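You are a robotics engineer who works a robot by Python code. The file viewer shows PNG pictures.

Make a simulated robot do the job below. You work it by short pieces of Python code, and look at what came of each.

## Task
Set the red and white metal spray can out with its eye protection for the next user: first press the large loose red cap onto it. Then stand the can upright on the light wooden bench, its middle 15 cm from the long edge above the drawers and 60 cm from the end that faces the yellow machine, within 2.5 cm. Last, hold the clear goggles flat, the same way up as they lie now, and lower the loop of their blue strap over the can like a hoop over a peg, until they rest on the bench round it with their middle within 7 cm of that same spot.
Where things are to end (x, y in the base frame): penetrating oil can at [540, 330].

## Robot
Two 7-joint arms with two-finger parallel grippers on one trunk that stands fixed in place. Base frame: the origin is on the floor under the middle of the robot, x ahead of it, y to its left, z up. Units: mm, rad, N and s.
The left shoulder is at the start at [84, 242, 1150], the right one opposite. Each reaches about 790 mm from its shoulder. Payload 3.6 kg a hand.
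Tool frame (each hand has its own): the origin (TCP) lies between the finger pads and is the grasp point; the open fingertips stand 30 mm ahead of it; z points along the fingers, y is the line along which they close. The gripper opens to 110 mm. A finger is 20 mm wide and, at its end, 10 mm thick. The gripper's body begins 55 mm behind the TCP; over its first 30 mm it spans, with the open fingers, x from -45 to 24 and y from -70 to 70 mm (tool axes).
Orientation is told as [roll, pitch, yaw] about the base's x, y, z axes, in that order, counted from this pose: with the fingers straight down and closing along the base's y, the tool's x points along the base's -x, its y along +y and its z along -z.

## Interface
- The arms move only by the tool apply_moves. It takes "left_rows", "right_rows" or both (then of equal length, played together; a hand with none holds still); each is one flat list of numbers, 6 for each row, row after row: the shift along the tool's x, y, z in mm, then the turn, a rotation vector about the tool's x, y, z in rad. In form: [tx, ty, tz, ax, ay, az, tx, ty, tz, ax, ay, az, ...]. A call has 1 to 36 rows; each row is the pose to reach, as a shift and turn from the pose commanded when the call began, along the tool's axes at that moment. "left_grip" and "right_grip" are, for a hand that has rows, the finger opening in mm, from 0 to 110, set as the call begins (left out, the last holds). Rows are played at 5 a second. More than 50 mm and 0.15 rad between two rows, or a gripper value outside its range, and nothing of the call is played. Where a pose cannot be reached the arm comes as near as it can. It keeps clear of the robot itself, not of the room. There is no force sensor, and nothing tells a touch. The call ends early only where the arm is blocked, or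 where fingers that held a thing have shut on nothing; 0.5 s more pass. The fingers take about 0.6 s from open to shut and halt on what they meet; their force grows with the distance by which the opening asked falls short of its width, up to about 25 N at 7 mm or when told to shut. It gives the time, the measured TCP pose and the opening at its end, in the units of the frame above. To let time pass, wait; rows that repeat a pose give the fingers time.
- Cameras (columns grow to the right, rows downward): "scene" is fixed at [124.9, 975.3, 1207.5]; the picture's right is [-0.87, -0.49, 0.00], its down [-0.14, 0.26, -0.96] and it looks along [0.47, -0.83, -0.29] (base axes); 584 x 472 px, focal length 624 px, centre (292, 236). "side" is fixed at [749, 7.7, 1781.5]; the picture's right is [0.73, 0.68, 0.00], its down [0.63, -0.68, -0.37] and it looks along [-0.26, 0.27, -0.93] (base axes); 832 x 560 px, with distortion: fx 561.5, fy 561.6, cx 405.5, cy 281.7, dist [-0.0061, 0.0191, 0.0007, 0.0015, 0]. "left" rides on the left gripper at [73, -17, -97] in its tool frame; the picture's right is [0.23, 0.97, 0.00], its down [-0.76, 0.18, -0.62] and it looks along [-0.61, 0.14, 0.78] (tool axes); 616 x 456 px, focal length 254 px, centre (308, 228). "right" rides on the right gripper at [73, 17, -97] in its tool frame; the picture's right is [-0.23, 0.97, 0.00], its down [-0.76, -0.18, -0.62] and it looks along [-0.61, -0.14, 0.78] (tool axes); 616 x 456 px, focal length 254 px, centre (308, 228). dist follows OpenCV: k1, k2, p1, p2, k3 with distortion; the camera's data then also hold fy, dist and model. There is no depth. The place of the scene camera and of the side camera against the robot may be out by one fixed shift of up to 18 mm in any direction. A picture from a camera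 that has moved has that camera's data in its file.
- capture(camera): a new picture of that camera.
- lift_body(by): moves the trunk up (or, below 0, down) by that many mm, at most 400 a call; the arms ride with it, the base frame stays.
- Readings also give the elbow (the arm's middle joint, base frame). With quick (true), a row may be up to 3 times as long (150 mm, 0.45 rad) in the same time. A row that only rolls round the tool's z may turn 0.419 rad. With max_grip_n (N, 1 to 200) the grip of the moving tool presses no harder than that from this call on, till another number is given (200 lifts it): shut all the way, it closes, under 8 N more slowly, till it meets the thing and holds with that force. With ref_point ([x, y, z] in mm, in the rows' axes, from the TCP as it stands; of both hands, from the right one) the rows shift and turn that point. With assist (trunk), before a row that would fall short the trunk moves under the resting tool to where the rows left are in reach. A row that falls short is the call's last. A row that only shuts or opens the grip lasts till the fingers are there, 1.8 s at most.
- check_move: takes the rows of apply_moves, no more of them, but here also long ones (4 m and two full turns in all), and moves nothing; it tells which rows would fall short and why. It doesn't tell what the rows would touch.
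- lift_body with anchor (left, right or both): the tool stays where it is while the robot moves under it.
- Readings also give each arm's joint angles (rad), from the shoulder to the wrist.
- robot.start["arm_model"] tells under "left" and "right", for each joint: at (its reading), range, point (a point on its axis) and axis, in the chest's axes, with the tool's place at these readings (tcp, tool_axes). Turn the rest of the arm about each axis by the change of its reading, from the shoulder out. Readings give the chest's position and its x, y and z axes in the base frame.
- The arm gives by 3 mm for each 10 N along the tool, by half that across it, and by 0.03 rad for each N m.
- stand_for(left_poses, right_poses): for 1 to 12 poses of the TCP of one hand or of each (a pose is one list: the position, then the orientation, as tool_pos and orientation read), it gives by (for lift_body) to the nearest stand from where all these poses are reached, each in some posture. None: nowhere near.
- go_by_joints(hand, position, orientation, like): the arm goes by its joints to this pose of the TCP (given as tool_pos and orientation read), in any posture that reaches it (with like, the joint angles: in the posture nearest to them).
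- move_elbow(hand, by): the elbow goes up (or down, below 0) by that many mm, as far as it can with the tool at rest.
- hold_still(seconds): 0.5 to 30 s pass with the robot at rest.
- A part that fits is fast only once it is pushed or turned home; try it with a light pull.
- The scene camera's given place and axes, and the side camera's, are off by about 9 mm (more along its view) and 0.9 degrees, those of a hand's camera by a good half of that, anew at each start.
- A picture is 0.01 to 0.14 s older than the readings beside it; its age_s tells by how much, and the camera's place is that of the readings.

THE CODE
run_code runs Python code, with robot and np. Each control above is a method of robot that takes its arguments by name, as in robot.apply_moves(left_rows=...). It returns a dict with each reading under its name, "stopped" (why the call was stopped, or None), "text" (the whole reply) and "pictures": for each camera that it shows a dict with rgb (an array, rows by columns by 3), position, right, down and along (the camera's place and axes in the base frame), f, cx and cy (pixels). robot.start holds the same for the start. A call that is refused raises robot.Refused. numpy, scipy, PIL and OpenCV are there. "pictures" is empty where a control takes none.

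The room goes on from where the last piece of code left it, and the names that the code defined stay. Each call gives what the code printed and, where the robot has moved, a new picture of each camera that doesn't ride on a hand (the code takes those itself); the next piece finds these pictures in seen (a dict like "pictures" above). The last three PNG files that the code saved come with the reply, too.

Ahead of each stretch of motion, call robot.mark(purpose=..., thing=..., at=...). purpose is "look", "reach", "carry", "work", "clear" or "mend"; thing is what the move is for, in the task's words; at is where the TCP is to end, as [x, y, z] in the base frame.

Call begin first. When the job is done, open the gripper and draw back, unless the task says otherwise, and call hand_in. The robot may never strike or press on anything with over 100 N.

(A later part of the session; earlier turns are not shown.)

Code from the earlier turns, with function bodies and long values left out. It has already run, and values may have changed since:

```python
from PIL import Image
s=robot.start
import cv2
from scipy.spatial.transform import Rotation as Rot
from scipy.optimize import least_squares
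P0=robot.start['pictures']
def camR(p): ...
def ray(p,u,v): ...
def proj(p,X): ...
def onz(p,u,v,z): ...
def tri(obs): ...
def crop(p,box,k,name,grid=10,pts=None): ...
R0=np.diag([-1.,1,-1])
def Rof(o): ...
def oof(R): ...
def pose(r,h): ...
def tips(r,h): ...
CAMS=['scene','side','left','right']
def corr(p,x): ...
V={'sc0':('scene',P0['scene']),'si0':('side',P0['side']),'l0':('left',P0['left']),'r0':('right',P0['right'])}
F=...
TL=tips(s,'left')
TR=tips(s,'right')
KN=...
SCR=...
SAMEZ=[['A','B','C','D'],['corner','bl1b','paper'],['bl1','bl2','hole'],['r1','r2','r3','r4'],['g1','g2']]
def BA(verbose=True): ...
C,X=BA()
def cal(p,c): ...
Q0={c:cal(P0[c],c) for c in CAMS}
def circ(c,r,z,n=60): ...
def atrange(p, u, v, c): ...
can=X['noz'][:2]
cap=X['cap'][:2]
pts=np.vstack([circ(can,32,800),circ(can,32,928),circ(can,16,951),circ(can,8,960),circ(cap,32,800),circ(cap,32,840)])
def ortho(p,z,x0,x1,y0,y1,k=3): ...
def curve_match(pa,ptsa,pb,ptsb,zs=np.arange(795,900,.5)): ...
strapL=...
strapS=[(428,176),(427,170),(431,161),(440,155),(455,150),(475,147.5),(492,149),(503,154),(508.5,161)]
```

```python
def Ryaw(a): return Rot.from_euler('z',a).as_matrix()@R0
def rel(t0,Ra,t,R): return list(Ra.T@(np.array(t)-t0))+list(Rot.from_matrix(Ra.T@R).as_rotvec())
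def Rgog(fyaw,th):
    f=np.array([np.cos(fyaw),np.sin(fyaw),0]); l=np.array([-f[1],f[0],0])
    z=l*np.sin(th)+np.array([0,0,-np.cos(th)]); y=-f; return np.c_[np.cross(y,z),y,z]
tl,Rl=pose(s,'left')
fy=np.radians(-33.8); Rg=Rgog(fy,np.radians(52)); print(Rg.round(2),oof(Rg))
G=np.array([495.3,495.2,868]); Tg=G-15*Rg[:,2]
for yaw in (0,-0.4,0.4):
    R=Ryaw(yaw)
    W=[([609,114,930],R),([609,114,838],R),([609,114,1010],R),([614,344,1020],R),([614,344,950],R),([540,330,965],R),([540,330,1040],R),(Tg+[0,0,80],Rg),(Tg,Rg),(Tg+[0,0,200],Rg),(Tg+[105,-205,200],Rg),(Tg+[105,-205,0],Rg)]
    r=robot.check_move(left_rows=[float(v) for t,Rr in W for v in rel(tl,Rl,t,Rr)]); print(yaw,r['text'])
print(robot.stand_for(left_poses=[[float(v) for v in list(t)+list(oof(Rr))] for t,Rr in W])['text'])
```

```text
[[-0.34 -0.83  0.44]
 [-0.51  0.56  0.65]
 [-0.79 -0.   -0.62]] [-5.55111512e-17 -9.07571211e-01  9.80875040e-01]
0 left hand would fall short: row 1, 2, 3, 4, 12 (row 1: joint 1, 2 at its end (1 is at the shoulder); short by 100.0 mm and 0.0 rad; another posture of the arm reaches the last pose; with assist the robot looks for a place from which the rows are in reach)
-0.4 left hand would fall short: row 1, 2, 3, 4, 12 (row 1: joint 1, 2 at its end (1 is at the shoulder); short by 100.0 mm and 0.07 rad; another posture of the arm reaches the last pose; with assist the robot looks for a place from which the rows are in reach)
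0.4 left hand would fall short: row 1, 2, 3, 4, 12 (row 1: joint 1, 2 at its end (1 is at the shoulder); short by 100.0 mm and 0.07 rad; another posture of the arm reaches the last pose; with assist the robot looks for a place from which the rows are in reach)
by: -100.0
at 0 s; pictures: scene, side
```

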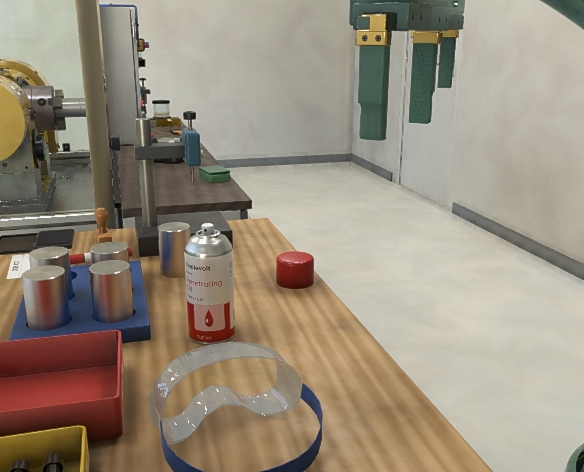

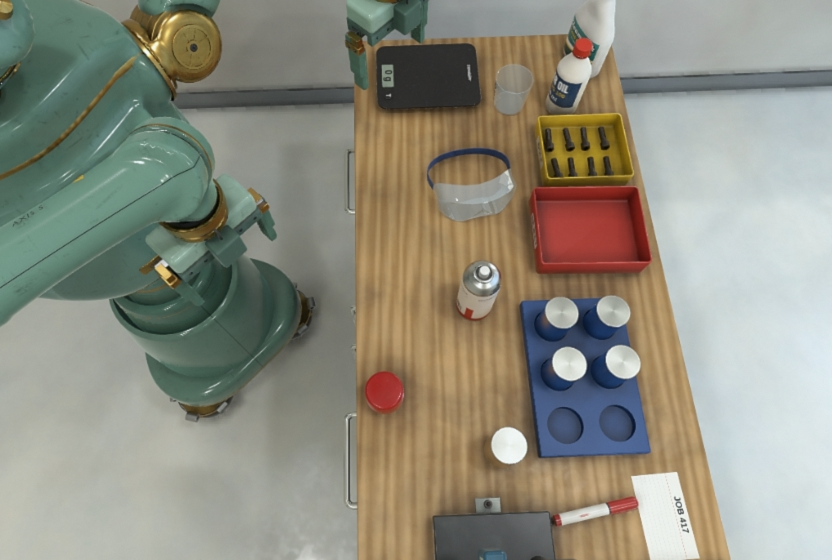

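```python
AM=s['arm_model']
def chest(r): return np.array(r['chest position']),np.array(r['chest axes']).T
def fk(h,q,ch):
    m=AM[h]; R=np.eye(3);t=np.zeros(3);pts=[]
    for i in range(7):
        p=np.array(m['point'][i]);a=np.array(m['axis'][i]);a=a/np.linalg.norm(a); pts.append(R@p+t)
        Ri=cv2.Rodrigues(a*(q[i]-m['at'][i]))[0]; t=R@(p-Ri@p)+t; R=R@Ri
    c,Rc=ch
    return c+Rc@(R@m['tcp']+t),Rc@R@np.array(m['tool_axes']).T,np.array(pts)@Rc.T+c
def ik(h,t,R,q0,ch,w=1.0):
    lo,hi=np.array(AM[h]['range']).T
    def f(q):
        a,B,_=fk(h,q,ch); return np.r_[a-t,200*cv2.Rodrigues(R.T@B)[0].ravel(),w*(q-q0)]
    o=least_squares(f,np.clip(q0,lo+.051,hi-.051),bounds=(lo+.05,hi-.05),max_nfev=60); return o.x,np.linalg.norm(o.fun[:6])
ch=chest(s)
for h in('left','right'):
    a,B,pts=fk(h,s[h+'_joint angles'],ch); print(h,a.round(),pts.round().tolist())
rng=np.random.default_rng(0)
lo,hi=np.array(AM['left']['range']).T
for h,t in(('left',[609,114,838]),('left',[609,114,1000]),('left',[614,344,1010]),('right',[614,344,1010]),('right',[609,114,838])):
    print(h,t); out=[]
    for i in range(14):
        q,e=ik(h,np.array(t),Ryaw(0),rng.uniform(lo,hi),ch,.2); out.append((e,q))
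    for e,q in sorted(out,key=lambda x:x[0])[:5]: print('  ',round(e,1),q.round(2),fk(h,q,ch)[2][3].round())
ps=[[609,114,838,0,0,.6],[609,114,930,0,0,.6],[614,344,1005,0,0,.8],[614,344,945,0,0,.8]]
print('right',robot.stand_for(right_poses=ps)['text'])
print('left',robot.stand_for(left_poses=[p[:5]+[0] for p in ps])['text'])
```

```text
left [ 321.  443. 1148.] [[84.0, 174.0, 1150.0], [84.0, 242.0, 1150.0], [61.0, 306.0, 1214.0], [34.0, 460.0, 1369.0], [130.0, 468.0, 1373.0], [321.0, 443.0, 1338.0], [321.0, 443.0, 1283.0]]
right [ 406.   66. 1153.] [[85.0, -173.0, 1150.0], [85.0, -241.0, 1150.0], [162.0, -243.0, 1202.0], [345.0, -216.0, 1322.0], [381.0, -128.0, 1340.0], [406.0, 66.0, 1343.0], [406.0, 66.0, 1288.0]]
left [609, 114, 838]
   0.0 [ 1.54  0.25 -1.61  1.01 -2.2   1.66 -2.87] [ 387.  291. 1084.]
   0.0 [ 1.58  0.25 -1.68  1.01 -2.11  1.61 -2.84] [ 389.  290. 1093.]
   0.0 [ 1.91  0.06 -2.48  1.01 -1.14  1.13 -2.82] [ 397.  243. 1177.]
   0.0 [ 1.08 -0.02 -0.47  1.01  1.23 -2.33  1.29] [345. 222. 977.]
   0.0 [ 1.47  0.25 -1.46  1.01  1.86 -1.76  1.3 ] [ 383.  290. 1067.]
left [609, 114, 1000]
   0.0 [ 1.52  0.2  -0.96  1.1   2.1  -2.55  1.76] [ 391.  279. 1096.]
   0.0 [ 1.49  0.17 -0.87  1.1   2.1  -2.65  1.82] [ 390.  272. 1086.]
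   8.2 [ 1.61  0.22 -1.11  1.04 -2.81  2.41  2.95] [ 393.  284. 1119.]
   30.1 [ 1.41 -0.35  0.23  0.84  1.51  2.81  1.97] [ 372.  141. 1077.]
   34.4 [ 2.11 -0.03 -2.52  0.7  -1.08  1.75  2.95] [ 385.  216. 1236.]
left [614, 344, 1010]
   0.0 [ 1.85  0.72 -1.58  1.1   2.29 -2.03  1.07] [ 337.  425. 1175.]
   0.0 [ 2.22 -0.18  2.37  1.1   0.37  1.48  2.12] [ 370.  205. 1272.]
   0.0 [ 1.59  0.67 -1.06  1.1  -2.78  2.39  2.6 ] [ 344.  415. 1123.]
   0.0 [ 1.6   0.67 -1.08  1.1   2.17 -2.38  1.25] [ 344.  416. 1124.]
   0.0 [ 1.82  0.72 -1.52  1.1   2.27 -2.07  1.09] [ 338.  425. 1169.]
right [614, 344, 1010]
   166.4 [ 1.8  -0.35 -1.57  0.82  1.9  -1.25  1.53] [ 367. -107. 1164.]
   166.4 [ 1.8  -0.35 -1.57  0.82  1.9  -1.25  1.53] [ 367. -107. 1164.]
   166.4 [ 1.8  -0.35 -1.57  0.82  1.9  -1.25  1.53] [ 367. -107. 1164.]
   166.4 [ 1.8  -0.35 -1.57  0.82  1.9  -1.25  1.53] [ 367. -107. 1164.]
   166.4 [ 1.8  -0.35 -1.57  0.82  1.9  -1.25  1.53] [ 367. -107. 1164.]
right [609, 114, 838]
   35.2 [ 1.51 -0.35 -1.57  0.46  1.83 -1.53  1.28] [ 360. -107. 1083.]
   35.2 [ 1.51 -0.35 -1.57  0.46  1.83 -1.53  1.28] [ 360. -107. 1083.]
   35.2 [ 1.51 -0.35 -1.57  0.46  1.83 -1.53  1.28] [ 360. -107. 1083.]
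   67.8 [ 1.17 -0.35 -0.55  0.76  2.81  2.04  2.95] [ 339. -120. 1013.]
   67.8 [ 1.17 -0.35 -0.55  0.76  2.81  2.04  2.95] [ 339. -120. 1013.]
right by: None
left by: -100.0
at 0 s; pictures: scene, side
```

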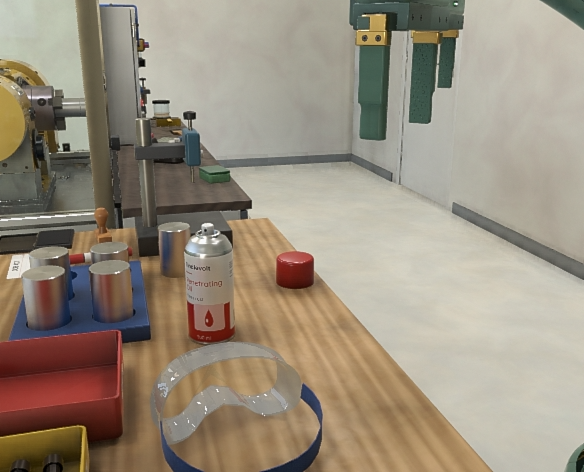

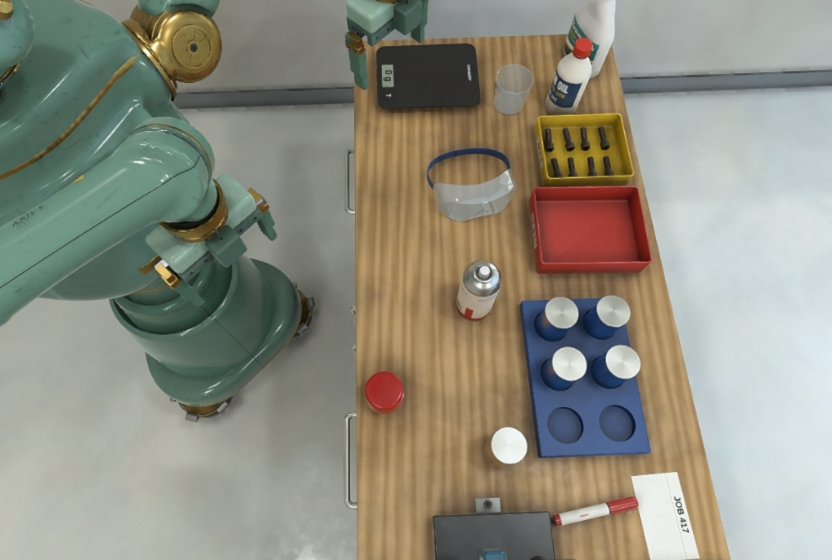

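```python
for t in([609,114,838],[609,114,930],[609,114,1000],[614,344,1010],[614,344,945]):
    print(t,[robot.stand_for(left_poses=[t+[0,0,y]])['text'] for y in(-.5,0,.5)])
q0=np.array(s['left_joint angles'])
for yaw in(0,-.4):
  q1,e=ik('left',np.array([609,114,930]),Ryaw(yaw),np.array([1.7,.3,-1.7,1.1,2.3,-1.8,1.2]),ch,.2);print(q1.round(2),e)
  for a in np.linspace(0,1,9):
    t,R,p=fk('left',q0+(q1-q0)*a,ch); print(t.round(),R[:,2].round(2),p[3].round())
q=q1
for t,Rr in W:
    q,e=ik('left',np.array(t),Rr,q,ch,.5); p=fk('left',q,ch)[2]; print(np.round(t),q.round(2),round(e,1),p[3].round(),p[5].round())
```

```text
[609, 114, 838] ['by: -200.0', 'by: -200.0', 'by: -200.0']
[609, 114, 930] ['by: -100.0', 'by: -100.0', 'by: -100.0']
[609, 114, 1000] ['by: -100.0', 'by: -100.0', 'by: -100.0']
[614, 344, 1010] ['by: -100.0', 'by: -100.0', 'by: -100.0']
[614, 344, 945] ['by: -200.0', 'by: -200.0', 'by: -200.0']
[ 1.74  0.29 -1.66  1.11  2.16 -1.79  1.38] 7.98820507654671e-06
[ 321.  443. 1148.] [ 0.  0. -1.] [  34.  460. 1369.]
[ 340.  482. 1109.] [ 0.09 -0.18 -0.98] [  33.  513. 1298.]
[ 371.  492. 1051.] [ 0.13 -0.34 -0.93] [  57.  545. 1224.]
[415. 469. 992.] [ 0.1  -0.46 -0.88] [ 106.  555. 1157.]
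[465. 415. 942.] [ 0.03 -0.52 -0.86] [ 171.  541. 1109.]
[513. 342. 911.] [-0.06 -0.5  -0.86] [ 242.  505. 1084.]
[552. 260. 899.] [-0.12 -0.4  -0.91] [ 309.  450. 1084.]
[583. 183. 906.] [-0.11 -0.23 -0.97] [ 362.  381. 1107.]
[609. 114. 930.] [-0. -0. -1.] [ 392.  304. 1143.]
[ 1.71  0.29 -1.61  1.11  2.14 -1.83  1.  ] 3.248849224701946e-06
[ 321.  443. 1148.] [ 0.  0. -1.] [  34.  460. 1369.]
[ 340.  482. 1109.] [ 0.09 -0.18 -0.98] [  33.  513. 1299.]
[ 371.  493. 1053.] [ 0.12 -0.33 -0.94] [  58.  545. 1224.]
[414. 471. 993.] [ 0.1  -0.44 -0.89] [ 106.  555. 1158.]
[465. 420. 944.] [ 0.03 -0.5  -0.86] [ 170.  541. 1109.]
[513. 347. 912.] [-0.05 -0.49 -0.87] [ 241.  505. 1083.]
[553. 265. 900.] [-0.12 -0.39 -0.91] [ 308.  451. 1081.]
[584. 185. 906.] [-0.11 -0.22 -0.97] [ 361.  382. 1102.]
[609. 114. 930.] [ 0. -0. -1.] [ 391.  304. 1137.]
[609 114 930] [ 1.83  0.27 -1.84  1.11  2.26 -1.66  1.71] 0.0 [ 392.  300. 1168.] [ 609.  114. 1120.]
[609 114 838] [ 1.65  0.23 -1.83  1.01  2.08 -1.52  1.62] 0.0 [ 392.  287. 1110.] [ 609.  114. 1028.]
[ 609  114 1010] [ 1.93  0.28 -1.74  1.1   2.38 -1.88  1.8 ] 0.0 [ 388.  301. 1201.] [ 609.  114. 1200.]
[ 614  344 1020] [ 1.9   0.71 -1.65  1.1   2.33 -2.01  1.45] 0.0 [ 337.  424. 1187.] [ 614.  344. 1210.]
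[614 344 950] [ 1.78  0.72 -1.66  1.12  2.2  -1.84  1.37] 0.0 [ 337.  427. 1154.] [ 614.  344. 1140.]
[540 330 965] [ 1.81  0.94 -1.63  1.58  2.21 -1.89  1.64] 0.0 [ 291.  477. 1159.] [ 540.  330. 1155.]
[ 540  330 1040] [ 1.98  0.92 -1.65  1.54  2.4  -2.06  1.72] 0.0 [ 291.  473. 1196.] [ 540.  330. 1230.]
[489. 485. 957.] [ 1.74  1.33 -1.82  2.1   1.18 -1.93  2.49] 0.0 [ 187.  538. 1141.] [ 405.  361. 1074.]
[489. 485. 877.] [ 1.58  1.25 -1.9   1.99  0.97 -1.78  2.59] 0.0 [ 206.  529. 1119.] [405. 361. 994.]
[ 489.  485. 1077.] [ 1.93  1.35 -1.62  2.12  1.54 -2.21  2.39] 0.0 [ 180.  540. 1165.] [ 405.  361. 1194.]
[ 594.  280. 1077.] [ 2.03  0.6  -1.81  1.72  1.88 -2.39  2.87] 0.0 [ 349.  395. 1219.] [ 510.  156. 1194.]
[594. 280. 877.] [ 1.63  0.54 -1.9   1.59  1.39 -2.09  2.9 ] 0.0 [ 363.  379. 1106.] [510. 156. 994.]
at 0 s; pictures: scene, side
```

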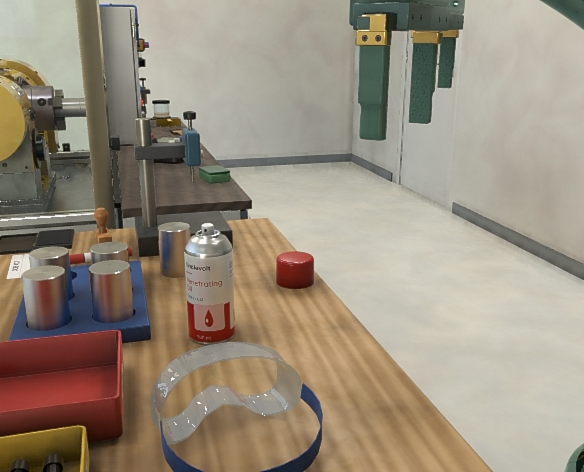

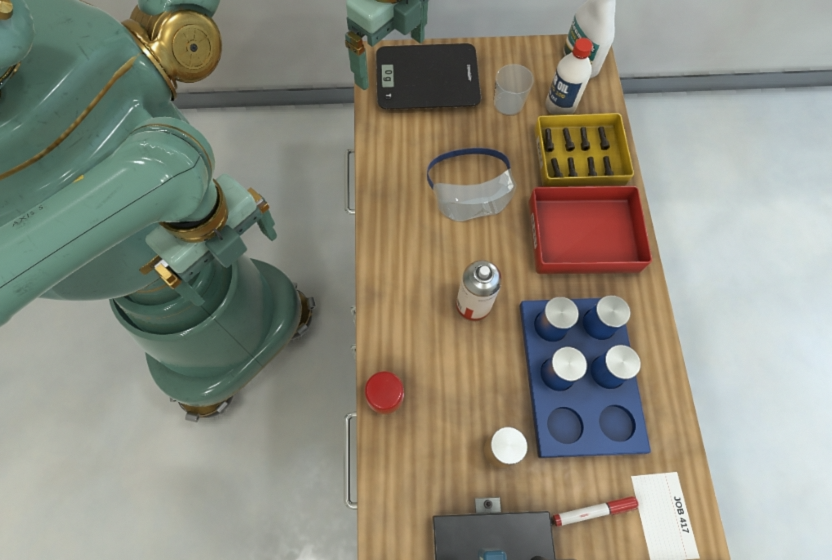

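```python
HP=np.array([[x,y,z] for x in(-10,10) for y in(-67,-55,55,67) for z in(30,0,-30)]+[[x,y,z] for x in(-45,0,28) for y in(-70,-35,0,35,70) for z in(-55,-90)]+[[90,-17+y,-85] for y in(-25,25)])
def dcyl(P,c,r,zt):
    dr=np.linalg.norm(P[:,:2]-c,axis=1)-r; dz=P[:,2]-zt
    return np.where((dr<0)&(dz<0),np.maximum(dr,dz),np.hypot(np.maximum(dr,0),np.maximum(dz,0))).min()
for via in([600,125,1000],[590,135,1020],[590,135,1050],[570,160,1040]):
  q1,e=ik('left',np.array(via),Ryaw(0),np.array([1.85,.35,-1.65,1.1,2.35,-1.9,1.3]),ch,.2);print(via,q1.round(2),e)
  o=[]
  for a in np.linspace(0,1,21):
    t,R,p=fk('left',q0+(q1-q0)*a,ch); P=t+HP@R.T; o.append((dcyl(P,can,32,960),P[:,2].min()))
  print(np.min(o,0))
```

```text
[600, 125, 1000] [ 1.89  0.34 -1.68  1.19  2.32 -1.9   1.45] 1.7856406744341055e-05
[  7.88795068 894.26045319]
[590, 135, 1020] [ 1.88  0.39 -1.6   1.25  2.34 -2.    1.53] 5.142566141324557e-05
[ 29.61710592 912.25543234]
[590, 135, 1050] [ 1.88  0.38 -1.48  1.23  2.39 -2.16  1.61] 0.00011647432772593978
[ 37.76119875 930.81142153]
[570, 160, 1040] [ 1.91  0.5  -1.57  1.39  2.39 -2.06  1.59] 9.68650019886821e-05
[ 53.16639953 932.48203391]
at 0 s; pictures: none, as the robot has not moved
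```

```python
via=[590,135,1070]
q1,e=ik('left',np.array(via),Ryaw(0),np.array([1.95,.38,-1.55,1.2,2.45,-2.1,1.6]),ch,.2);print(q1.round(2))
robot.mark(purpose='reach',thing='large loose red cap',at=[609,114,838])
try:
    r=robot.go_by_joints(hand='left',position=via,orientation=[0,0,0],like=[float(v) for v in q1]); print(r['text'])
    r1=robot.capture(camera='left'); print(r1['text']); PL1=r1['pictures']['left']
    crop(PL1,(0,0,616,456),2,'a.png',grid=20,pts=proj(cal(PL1,'left'),pts))
except robot.Refused as ex: print('refused',ex)
```

```text
[ 1.96  0.37 -1.57  1.2   2.46 -2.13  1.57]
clock: 4.6
left_tool_pos: [591.0, 135.6, 1069.0]
left_orientation: [-0.001, 0.004, 0.002]
left_gripper_width: 110.2
left_joint angles: [1.967, 0.37, -1.576, 1.197, 2.464, -2.121, 1.567]
left_elbow: [376.7, 326.5, 1216.0]
right_tool_pos: [406.4, 66.9, 1153.1]
right_orientation: [0.0, 0.001, -0.001]
right_gripper_width: 110.0
right_joint angles: [2.34, 0.012, -1.634, 1.466, -1.602, 1.93, -2.328]
right_elbow: [340.7, -215.2, 1323.7]
trunk travel left (down, up): [-267.0, 496.0]
chest position: [65.4, 0.3, 1153.5]
chest axes: [[0.9838, 0.0, -0.179], [0.0, 1.0, -0.0001], [0.179, 0.0001, 0.9838]]
taken
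at 5 s; pictures: scene, side, a.png
```

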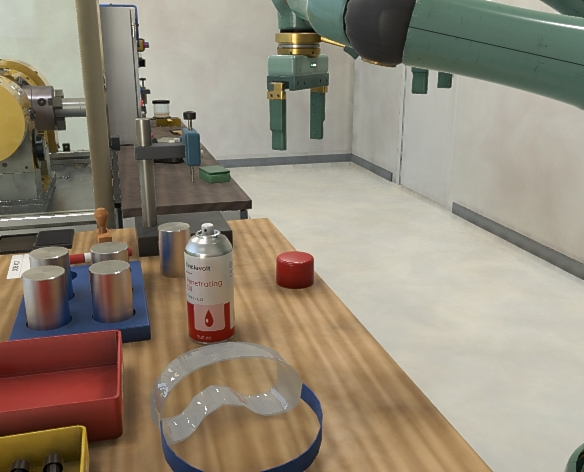

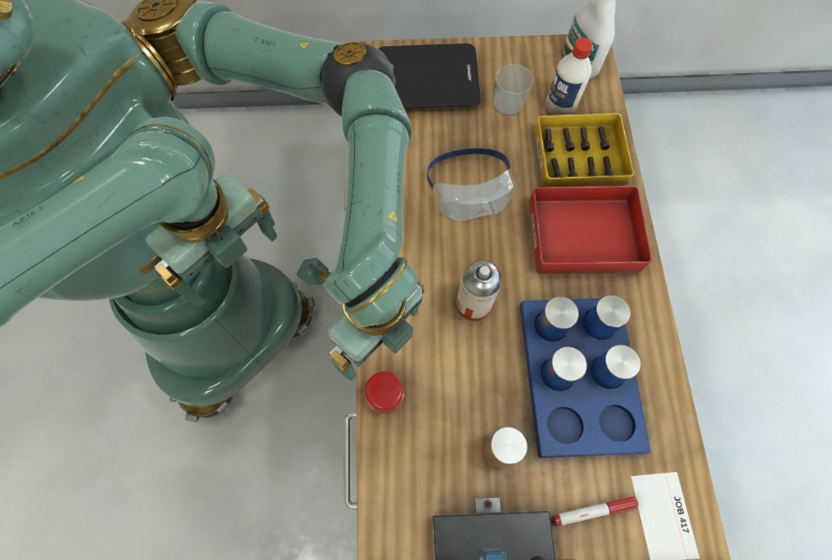

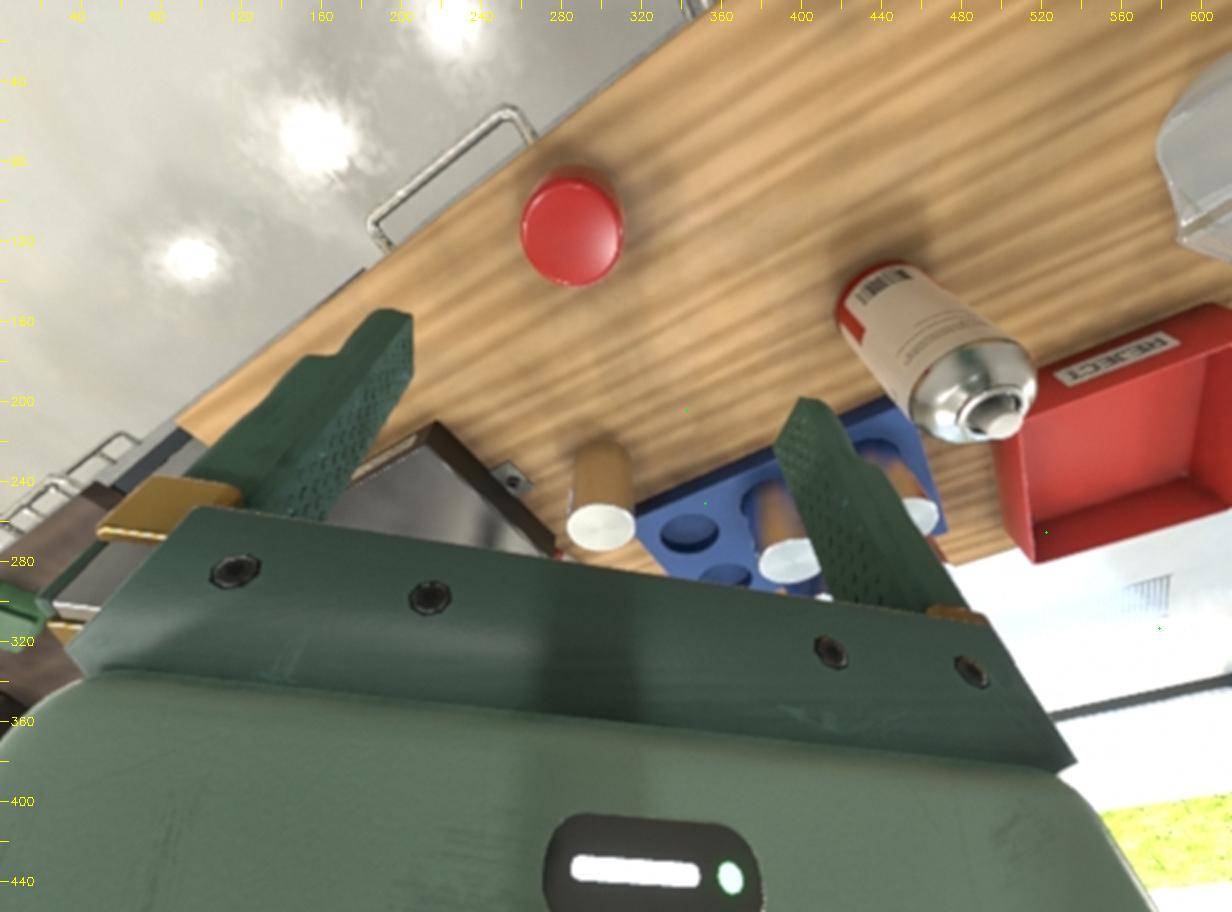

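```python
RD1=r; S1=dict(seen)
MP=np.vstack([circ(can,32,800),circ(can,32,925),circ(can,16,950),circ(can,8,960),circ(cap,32,800),circ(cap,32,840),np.array(list(X.values()))])
q=cal(PL1,'left')
crop(q,(190,70,370,290),6,'a.png',pts=proj(q,MP))
crop(q,(370,110,560,300),6,'b.png',pts=proj(q,MP))
q=cal(seen['scene'],'scene'); crop(q,(250,40,350,160),9,'c.png',pts=proj(q,tips(r,'left')))
tl,Rl=pose(r,'left')
R=Ryaw(0)
W=[([609,114,930],R),([609,114,838],R),([609,114,900],R),([612,230,1010],R),([614,344,1020],R),([614,344,945],R),([540,330,965],R),([540,330,1040],R)]
print(robot.check_move(left_rows=[float(v) for t,Rr in W for v in rel(tl,Rl,t,Rr)])['text'])
print(PL1['position'],tl+Rl@[73,-17,-97])
```

```text
every row is in reach
[ 516.7  118.7 1167.6] [ 518.42260195  118.55181969 1166.30817458]
at 5 s; pictures: scene, side, a.png, b.png, c.png
```

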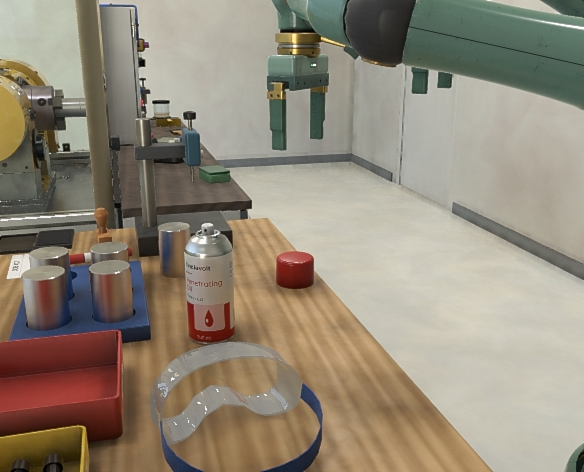

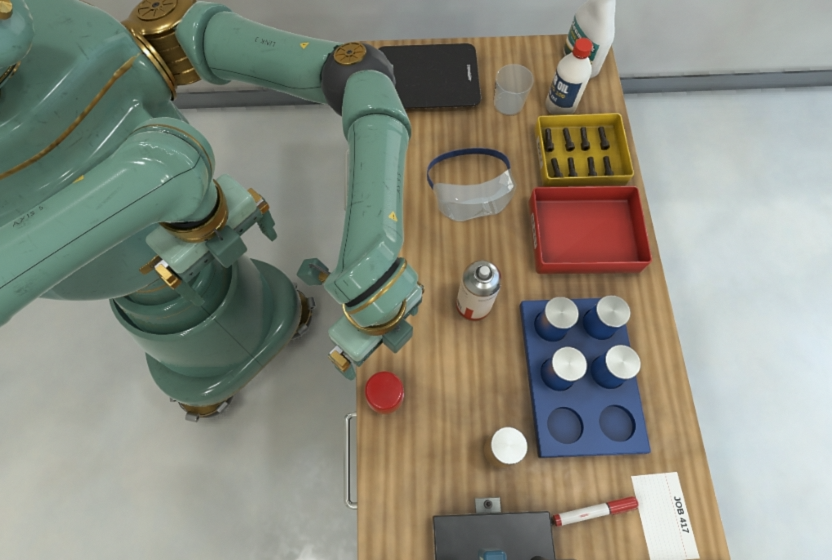

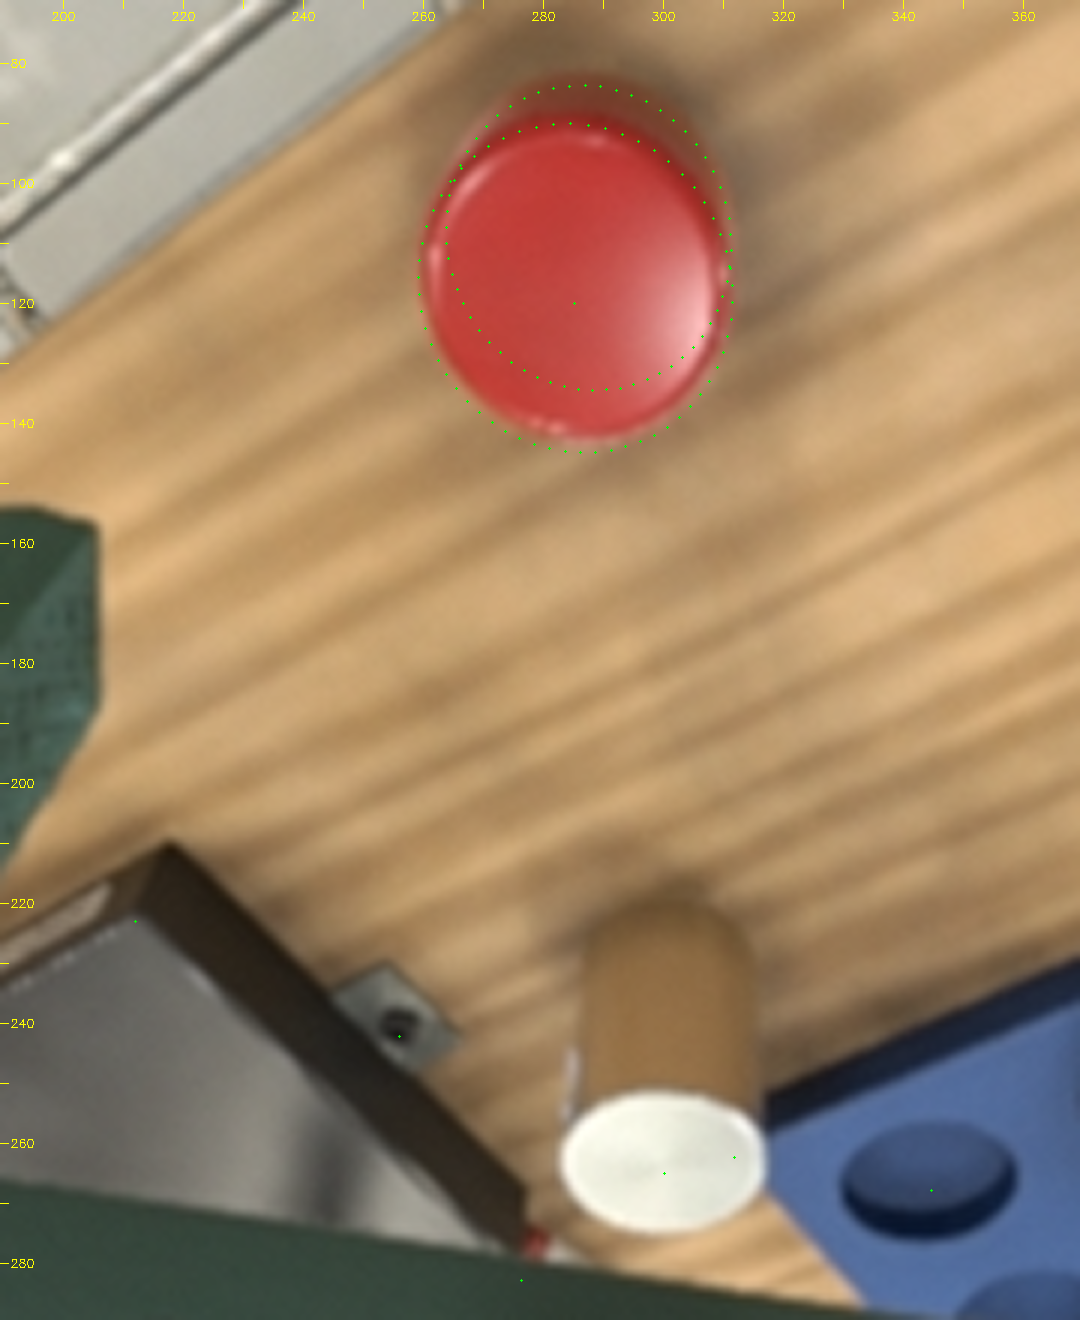

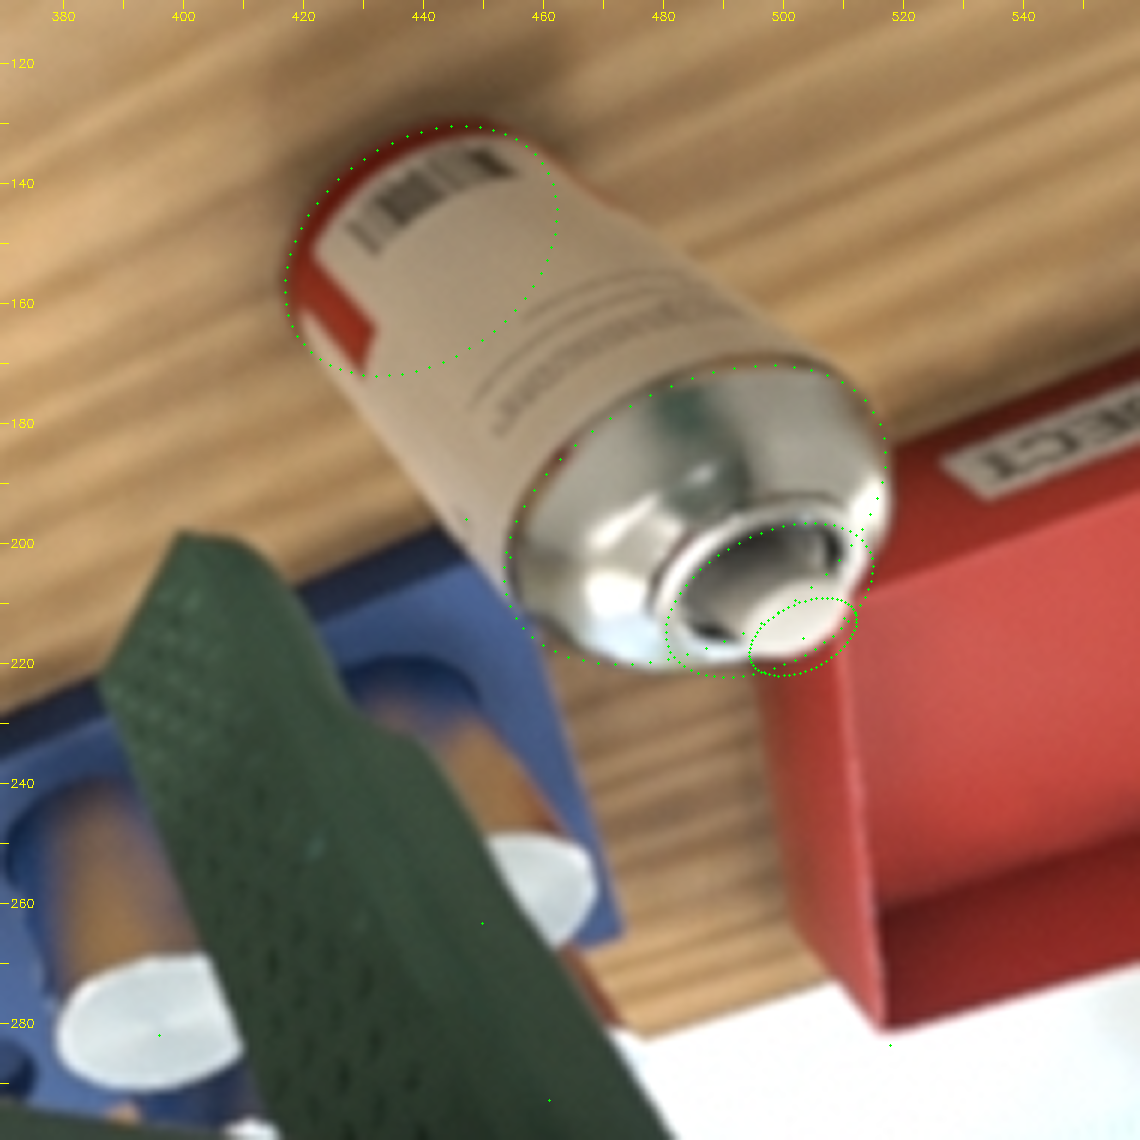

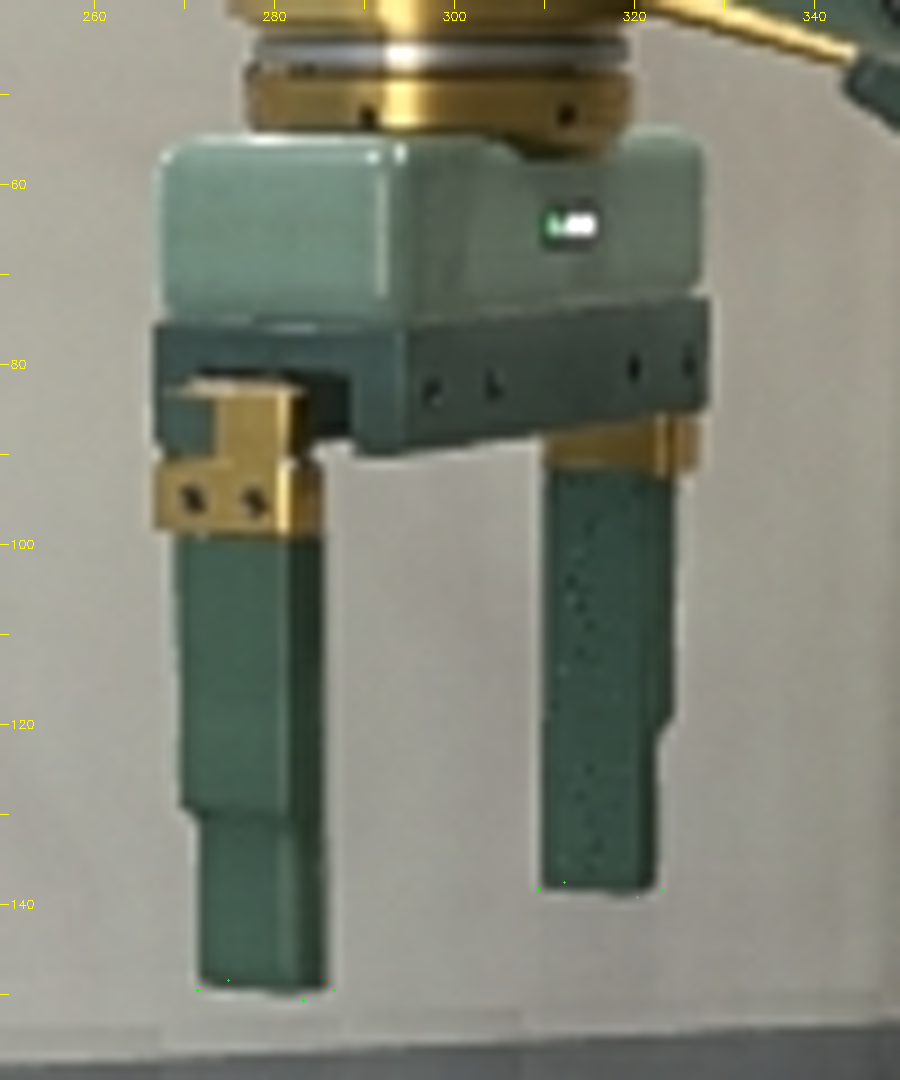

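```python
V['l1']=('left',PL1); V['sc1']=('scene',S1['scene'])
for n,uv in dict(cap=(285.3,118.2),cyl=(300,263.6),screw=(256,240.5),hole=(344.3,266.4),noz=(502.7,213.5),C=(395,280.2),r3=(516.5,281.3),g1=(212.3,221.5),corner=(88,210.5)).items(): F[n]['l1']=uv
T1=tips(RD1,'left'); KN+=[('sc1',T1[0],(309.7,138.3)),('sc1',T1[5],(286,149.3))]
C,X=BA(); can=X['noz'][:2];cap=X['cap'][:2]
from scipy.interpolate import PchipInterpolator
from scipy.spatial.transform import Slerp
CMD=[np.array(via,float),Ryaw(0)]
def plan(way,step=34,astep=.11,nmin=2):
    P=np.array([CMD[0]]+[np.array(w[0],float) for w in way]); Rs=Rot.from_matrix([CMD[1]]+[w[1] for w in way])
    d=np.maximum(np.linalg.norm(np.diff(P,axis=0),axis=1)/step,(Rs[:-1].inv()*Rs[1:]).magnitude()/astep)+1e-6
    u=np.r_[0,np.cumsum(d)]; n=max(nmin,int(np.ceil(u[-1]*1.3)))
    tt=(np.arange(n)+.5)/n; v=np.minimum(1,np.minimum(tt,1-tt)/.23); a=np.cumsum(v)/v.sum()*u[-1]; a=np.clip(a,0,u[-1])
    return list(zip(PchipInterpolator(u,P)(a),Slerp(u,Rs)(a).as_matrix()))
def rows(pl): return [float(v) for t,R in pl for v in rel(CMD[0],CMD[1],t,R)]
def go(way,grip=None,step=34,astep=.11,nmin=2,**kw):
    pl=plan(way,step,astep,nmin)
    if grip is not None: kw['left_grip']=grip
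    r=robot.apply_moves(left_rows=rows(pl),**kw)
    CMD[0],CMD[1]=pl[-1]
    print(len(pl),'rows; stopped:',r['stopped'],'cmd',CMD[0].round(1),'at',r['left_tool_pos'],r['left_orientation'],'w',r['left_gripper_width'],'q',r['left_joint angles'],'elbow',r['left_elbow'])
    if r['stopped'] or 'short' in r['text']: print(r['text'])
    return r
robot.mark(purpose='reach',thing='large loose red cap',at=[float(cap[0]),float(cap[1]),839])
r=go([([cap[0],cap[1],920],Ryaw(0)),([cap[0],cap[1],839],Ryaw(0))],grip=88)
RD2=r; PL2=robot.capture(camera='left')['pictures']['left']; SC2=robot.capture(camera='scene')['pictures']['scene']
MP=np.vstack([circ(can,32,800),circ(can,32,925),circ(can,16,950),circ(can,8,960),circ(cap,32,800),circ(cap,32,840),tips(r,'left')])
q=cal(PL2,'left');crop(q,(130,60,616,320),3,'a.png',pts=proj(q,MP))
q=cal(SC2,'scene');crop(q,(240,190,350,310),9,'b.png',pts=proj(q,MP))
```

```text
scene [-8.7  9.8 -0. ] [-0.0122  0.0006 -0.0059]
side [8.8 6.4 7.8] [-0.0054 -0.0032  0.0076]
left [ 2.6 -2.5 -0.8] [-0.0064 -0.0029 -0.0026]
right [-5.2 -1.3 10.7] [ 0.0074  0.0046 -0.0053]
screws [ 23.1  24.8  45.2 -62.8] cost 29.734420819012314
cap [607.4 113.8 842.4] [0.9 0.7 1.6]
corner [ 853.5 -200.   797.1] [2.2 2.1 2.1]
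noz [613.3 344.  958.8] [0.7 1.  1. ]
cyl [812.5 177.6 880.8] [1.3 0.9 1.6]
A [742.9 398.8 891.9] [1.3 1.3 1.5]
B [803.8 459.  891.8] [1.4 1.4 1.5]
C [803.6 337.8 891.8] [1.2 1.2 1.5]
D [863.9 398.6 891.9] [1.5 1.4 1.5]
bl1 [676.2 399.7 819.7] [1.3 1.2 1.7]
bl1b [678.7 397.6 797.3] [2.  1.7 2.1]
bl2 [864.3 210.6 819.7] [1.6 1.2 1.7]
r1 [660.5 471.1 846.7] [1.3 1.3 1.5]
r2 [553.8 583.3 846.9] [1.3 1.2 1.5]
r3 [800.9 604.2 846.5] [1.7 2.  1.6]
r4 [696.3 715.6 846.9] [1.9 2.3 1.6]
y1 [557.5 625.5 836.9] [1.3 1.3 1.7]
screw [849.   97.9 805.5] [1.8 1.  2.6]
g1 [796.1  25.2 835.4] [1.4 0.9 1.8]
g2 [922.2 151.1 835.4] [1.7 1.2 1.8]
hole [864.1 277.4 819.7] [1.6 1.2 1.8]
paper [1044.7  347.4  797.1] [2.2 1.4 2.1]
[('bl1b', 'l0', [-0.4, -1.1]), ('r1', 'l0', [-0.9, -0.4]), ('r1', 'r0', [-0.2, -1.4]), ('r2', 'l0', [-0.2, -1.1]), ('y1', 'l0', [0.2, -1.4]), ('kn', 'sc0', [1.4, 0.3]), ('kn', 'l0', [0.2, -1.0]), ('kn', 'r0', [-0.2, -1.0]), ('kn', 'r0', [-0.5, 1.2])]
9 rows; stopped: None cmd [607.4 113.8 839. ] at [607.5, 113.2, 839.0] [-0.003, 0.005, 0.002] w 88.0 q [1.525, 0.253, -1.573, 1.012, 1.932, -1.689, 1.286] elbow [385.9, 292.1, 1080.8]
at 7 s; pictures: scene, side, a.png, b.png
```

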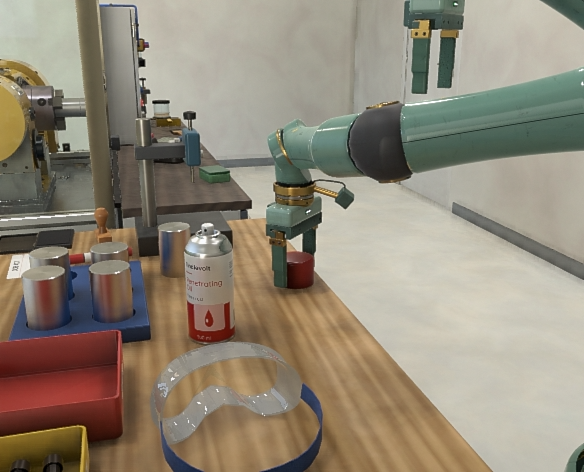

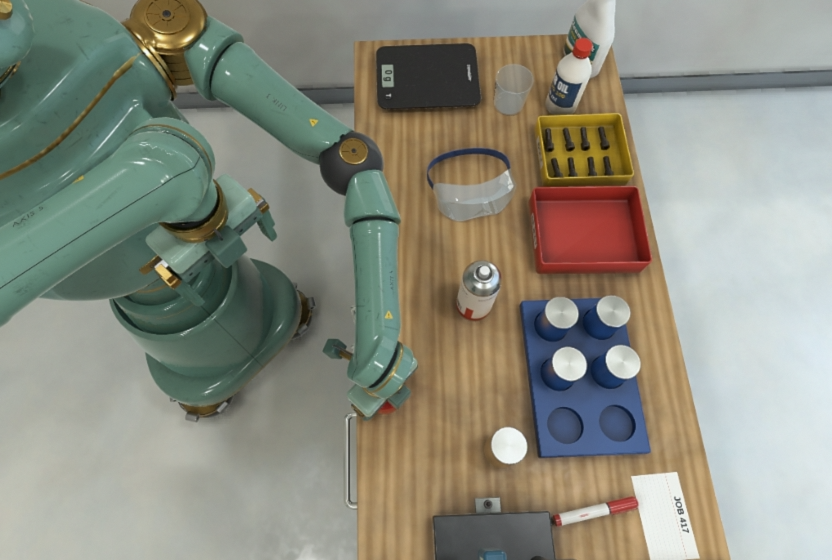

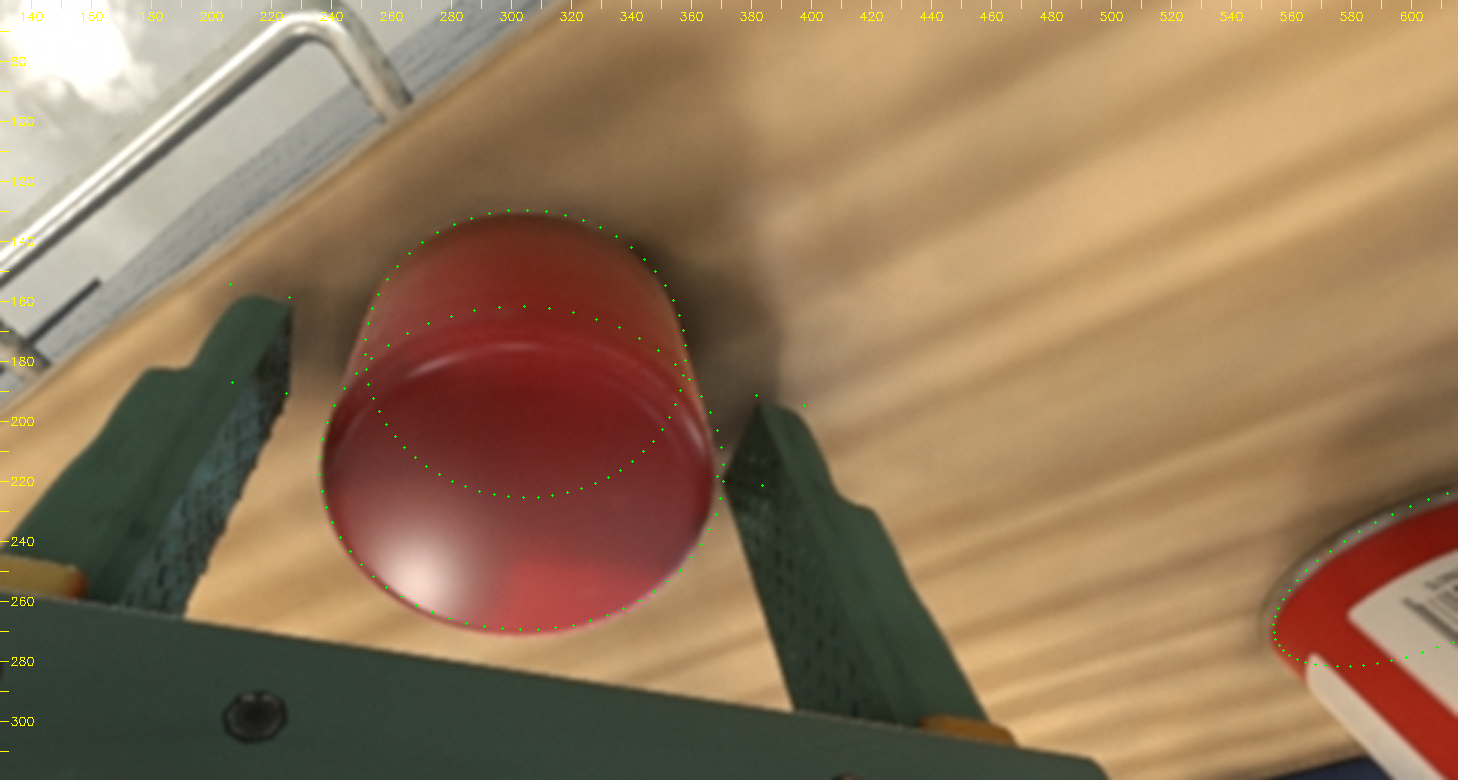

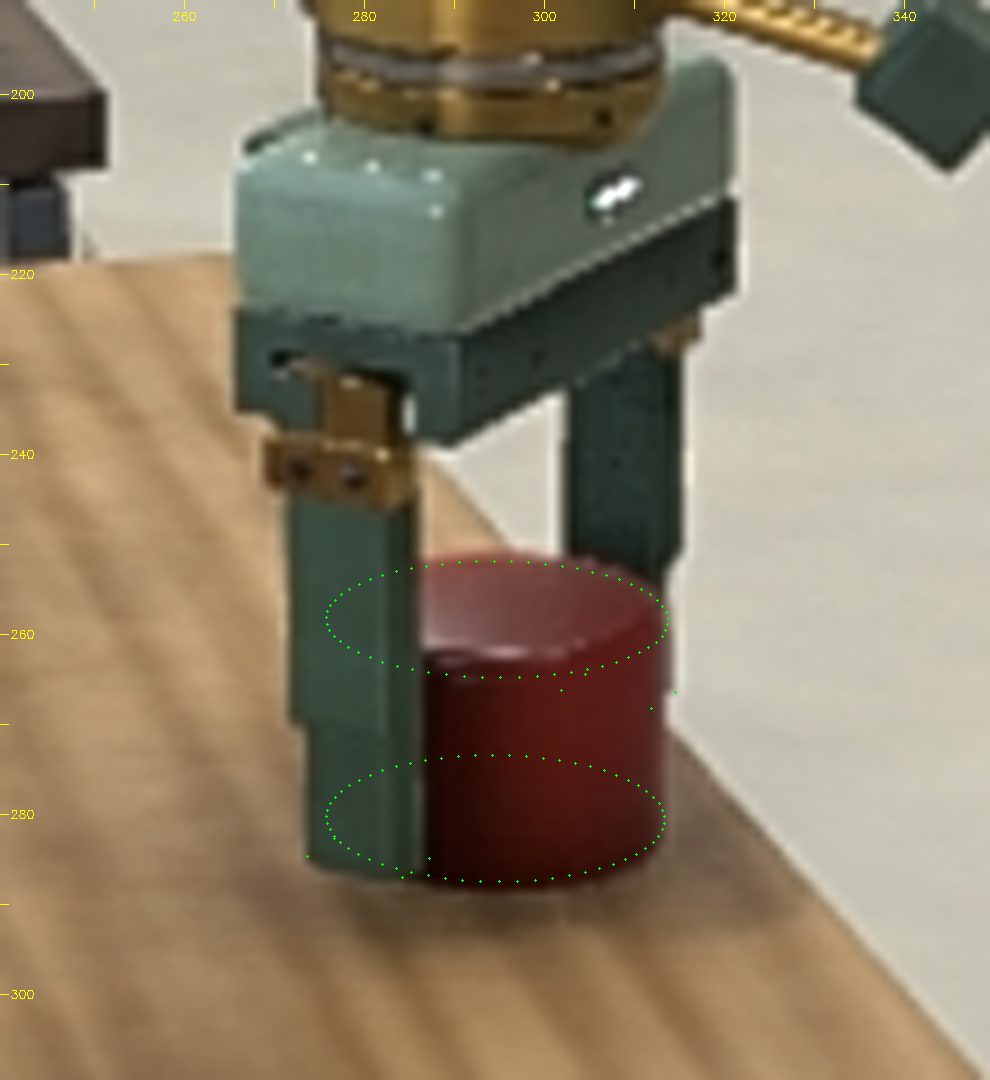

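```python
r=robot.apply_moves(left_rows=[0]*6,left_grip=0); print(r['left_tool_pos'],r['left_orientation'],r['left_gripper_width'],r['stopped'])
RD3=r; PL3=robot.capture(camera='left')['pictures']['left']
if 55<r['left_gripper_width']<70:
    robot.mark(purpose='carry',thing='large loose red cap',at=[float(can[0]),float(can[1]),1012])
    R=Ryaw(0)
    r=go([([607.5,120,890],R),([610,185,985],R),([612,270,1016],R),([can[0],can[1],1012],R)])
    RD4=r; PL4=robot.capture(camera='left')['pictures']['left']; SC4=robot.capture(camera='scene')['pictures']['scene']; PR4=robot.capture(camera='right')['pictures']['right']
    def model(r):
        t,R=pose(r,'left')
        return np.vstack([circ(can,32,799),circ(can,32,924),circ(can,16,949),circ(can,8,959),t+circ([0,0],31.7,40)@R.T,t+circ([0,0],31.7,-1)@R.T,tips(r,'left')])
    MP=model(r)
    q=cal(PL4,'left');crop(q,(200,50,420,300),5,'a.png',pts=proj(q,MP))
    q=cal(SC4,'scene');crop(q,(150,130,270,280),8,'b.png',pts=proj(q,MP))
    q=cal(PR4,'right');crop(q,(440,130,616,320),5,'c.png',pts=proj(q,MP))
```

```text
[608.4, 113.6, 838.5] [0.001, 0.002, 0.002] 65.2 None
13 rows; stopped: None cmd [ 613.3  344.  1012. ] at [614.0, 342.8, 1011.4] [0.001, 0.002, 0.002] w 65.2 q [1.794, 0.716, -1.47, 1.107, 2.262, -2.107, 1.114] elbow [339.2, 425.8, 1161.4]
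at 11 s; pictures: scene, side, a.png, b.png, c.png
```

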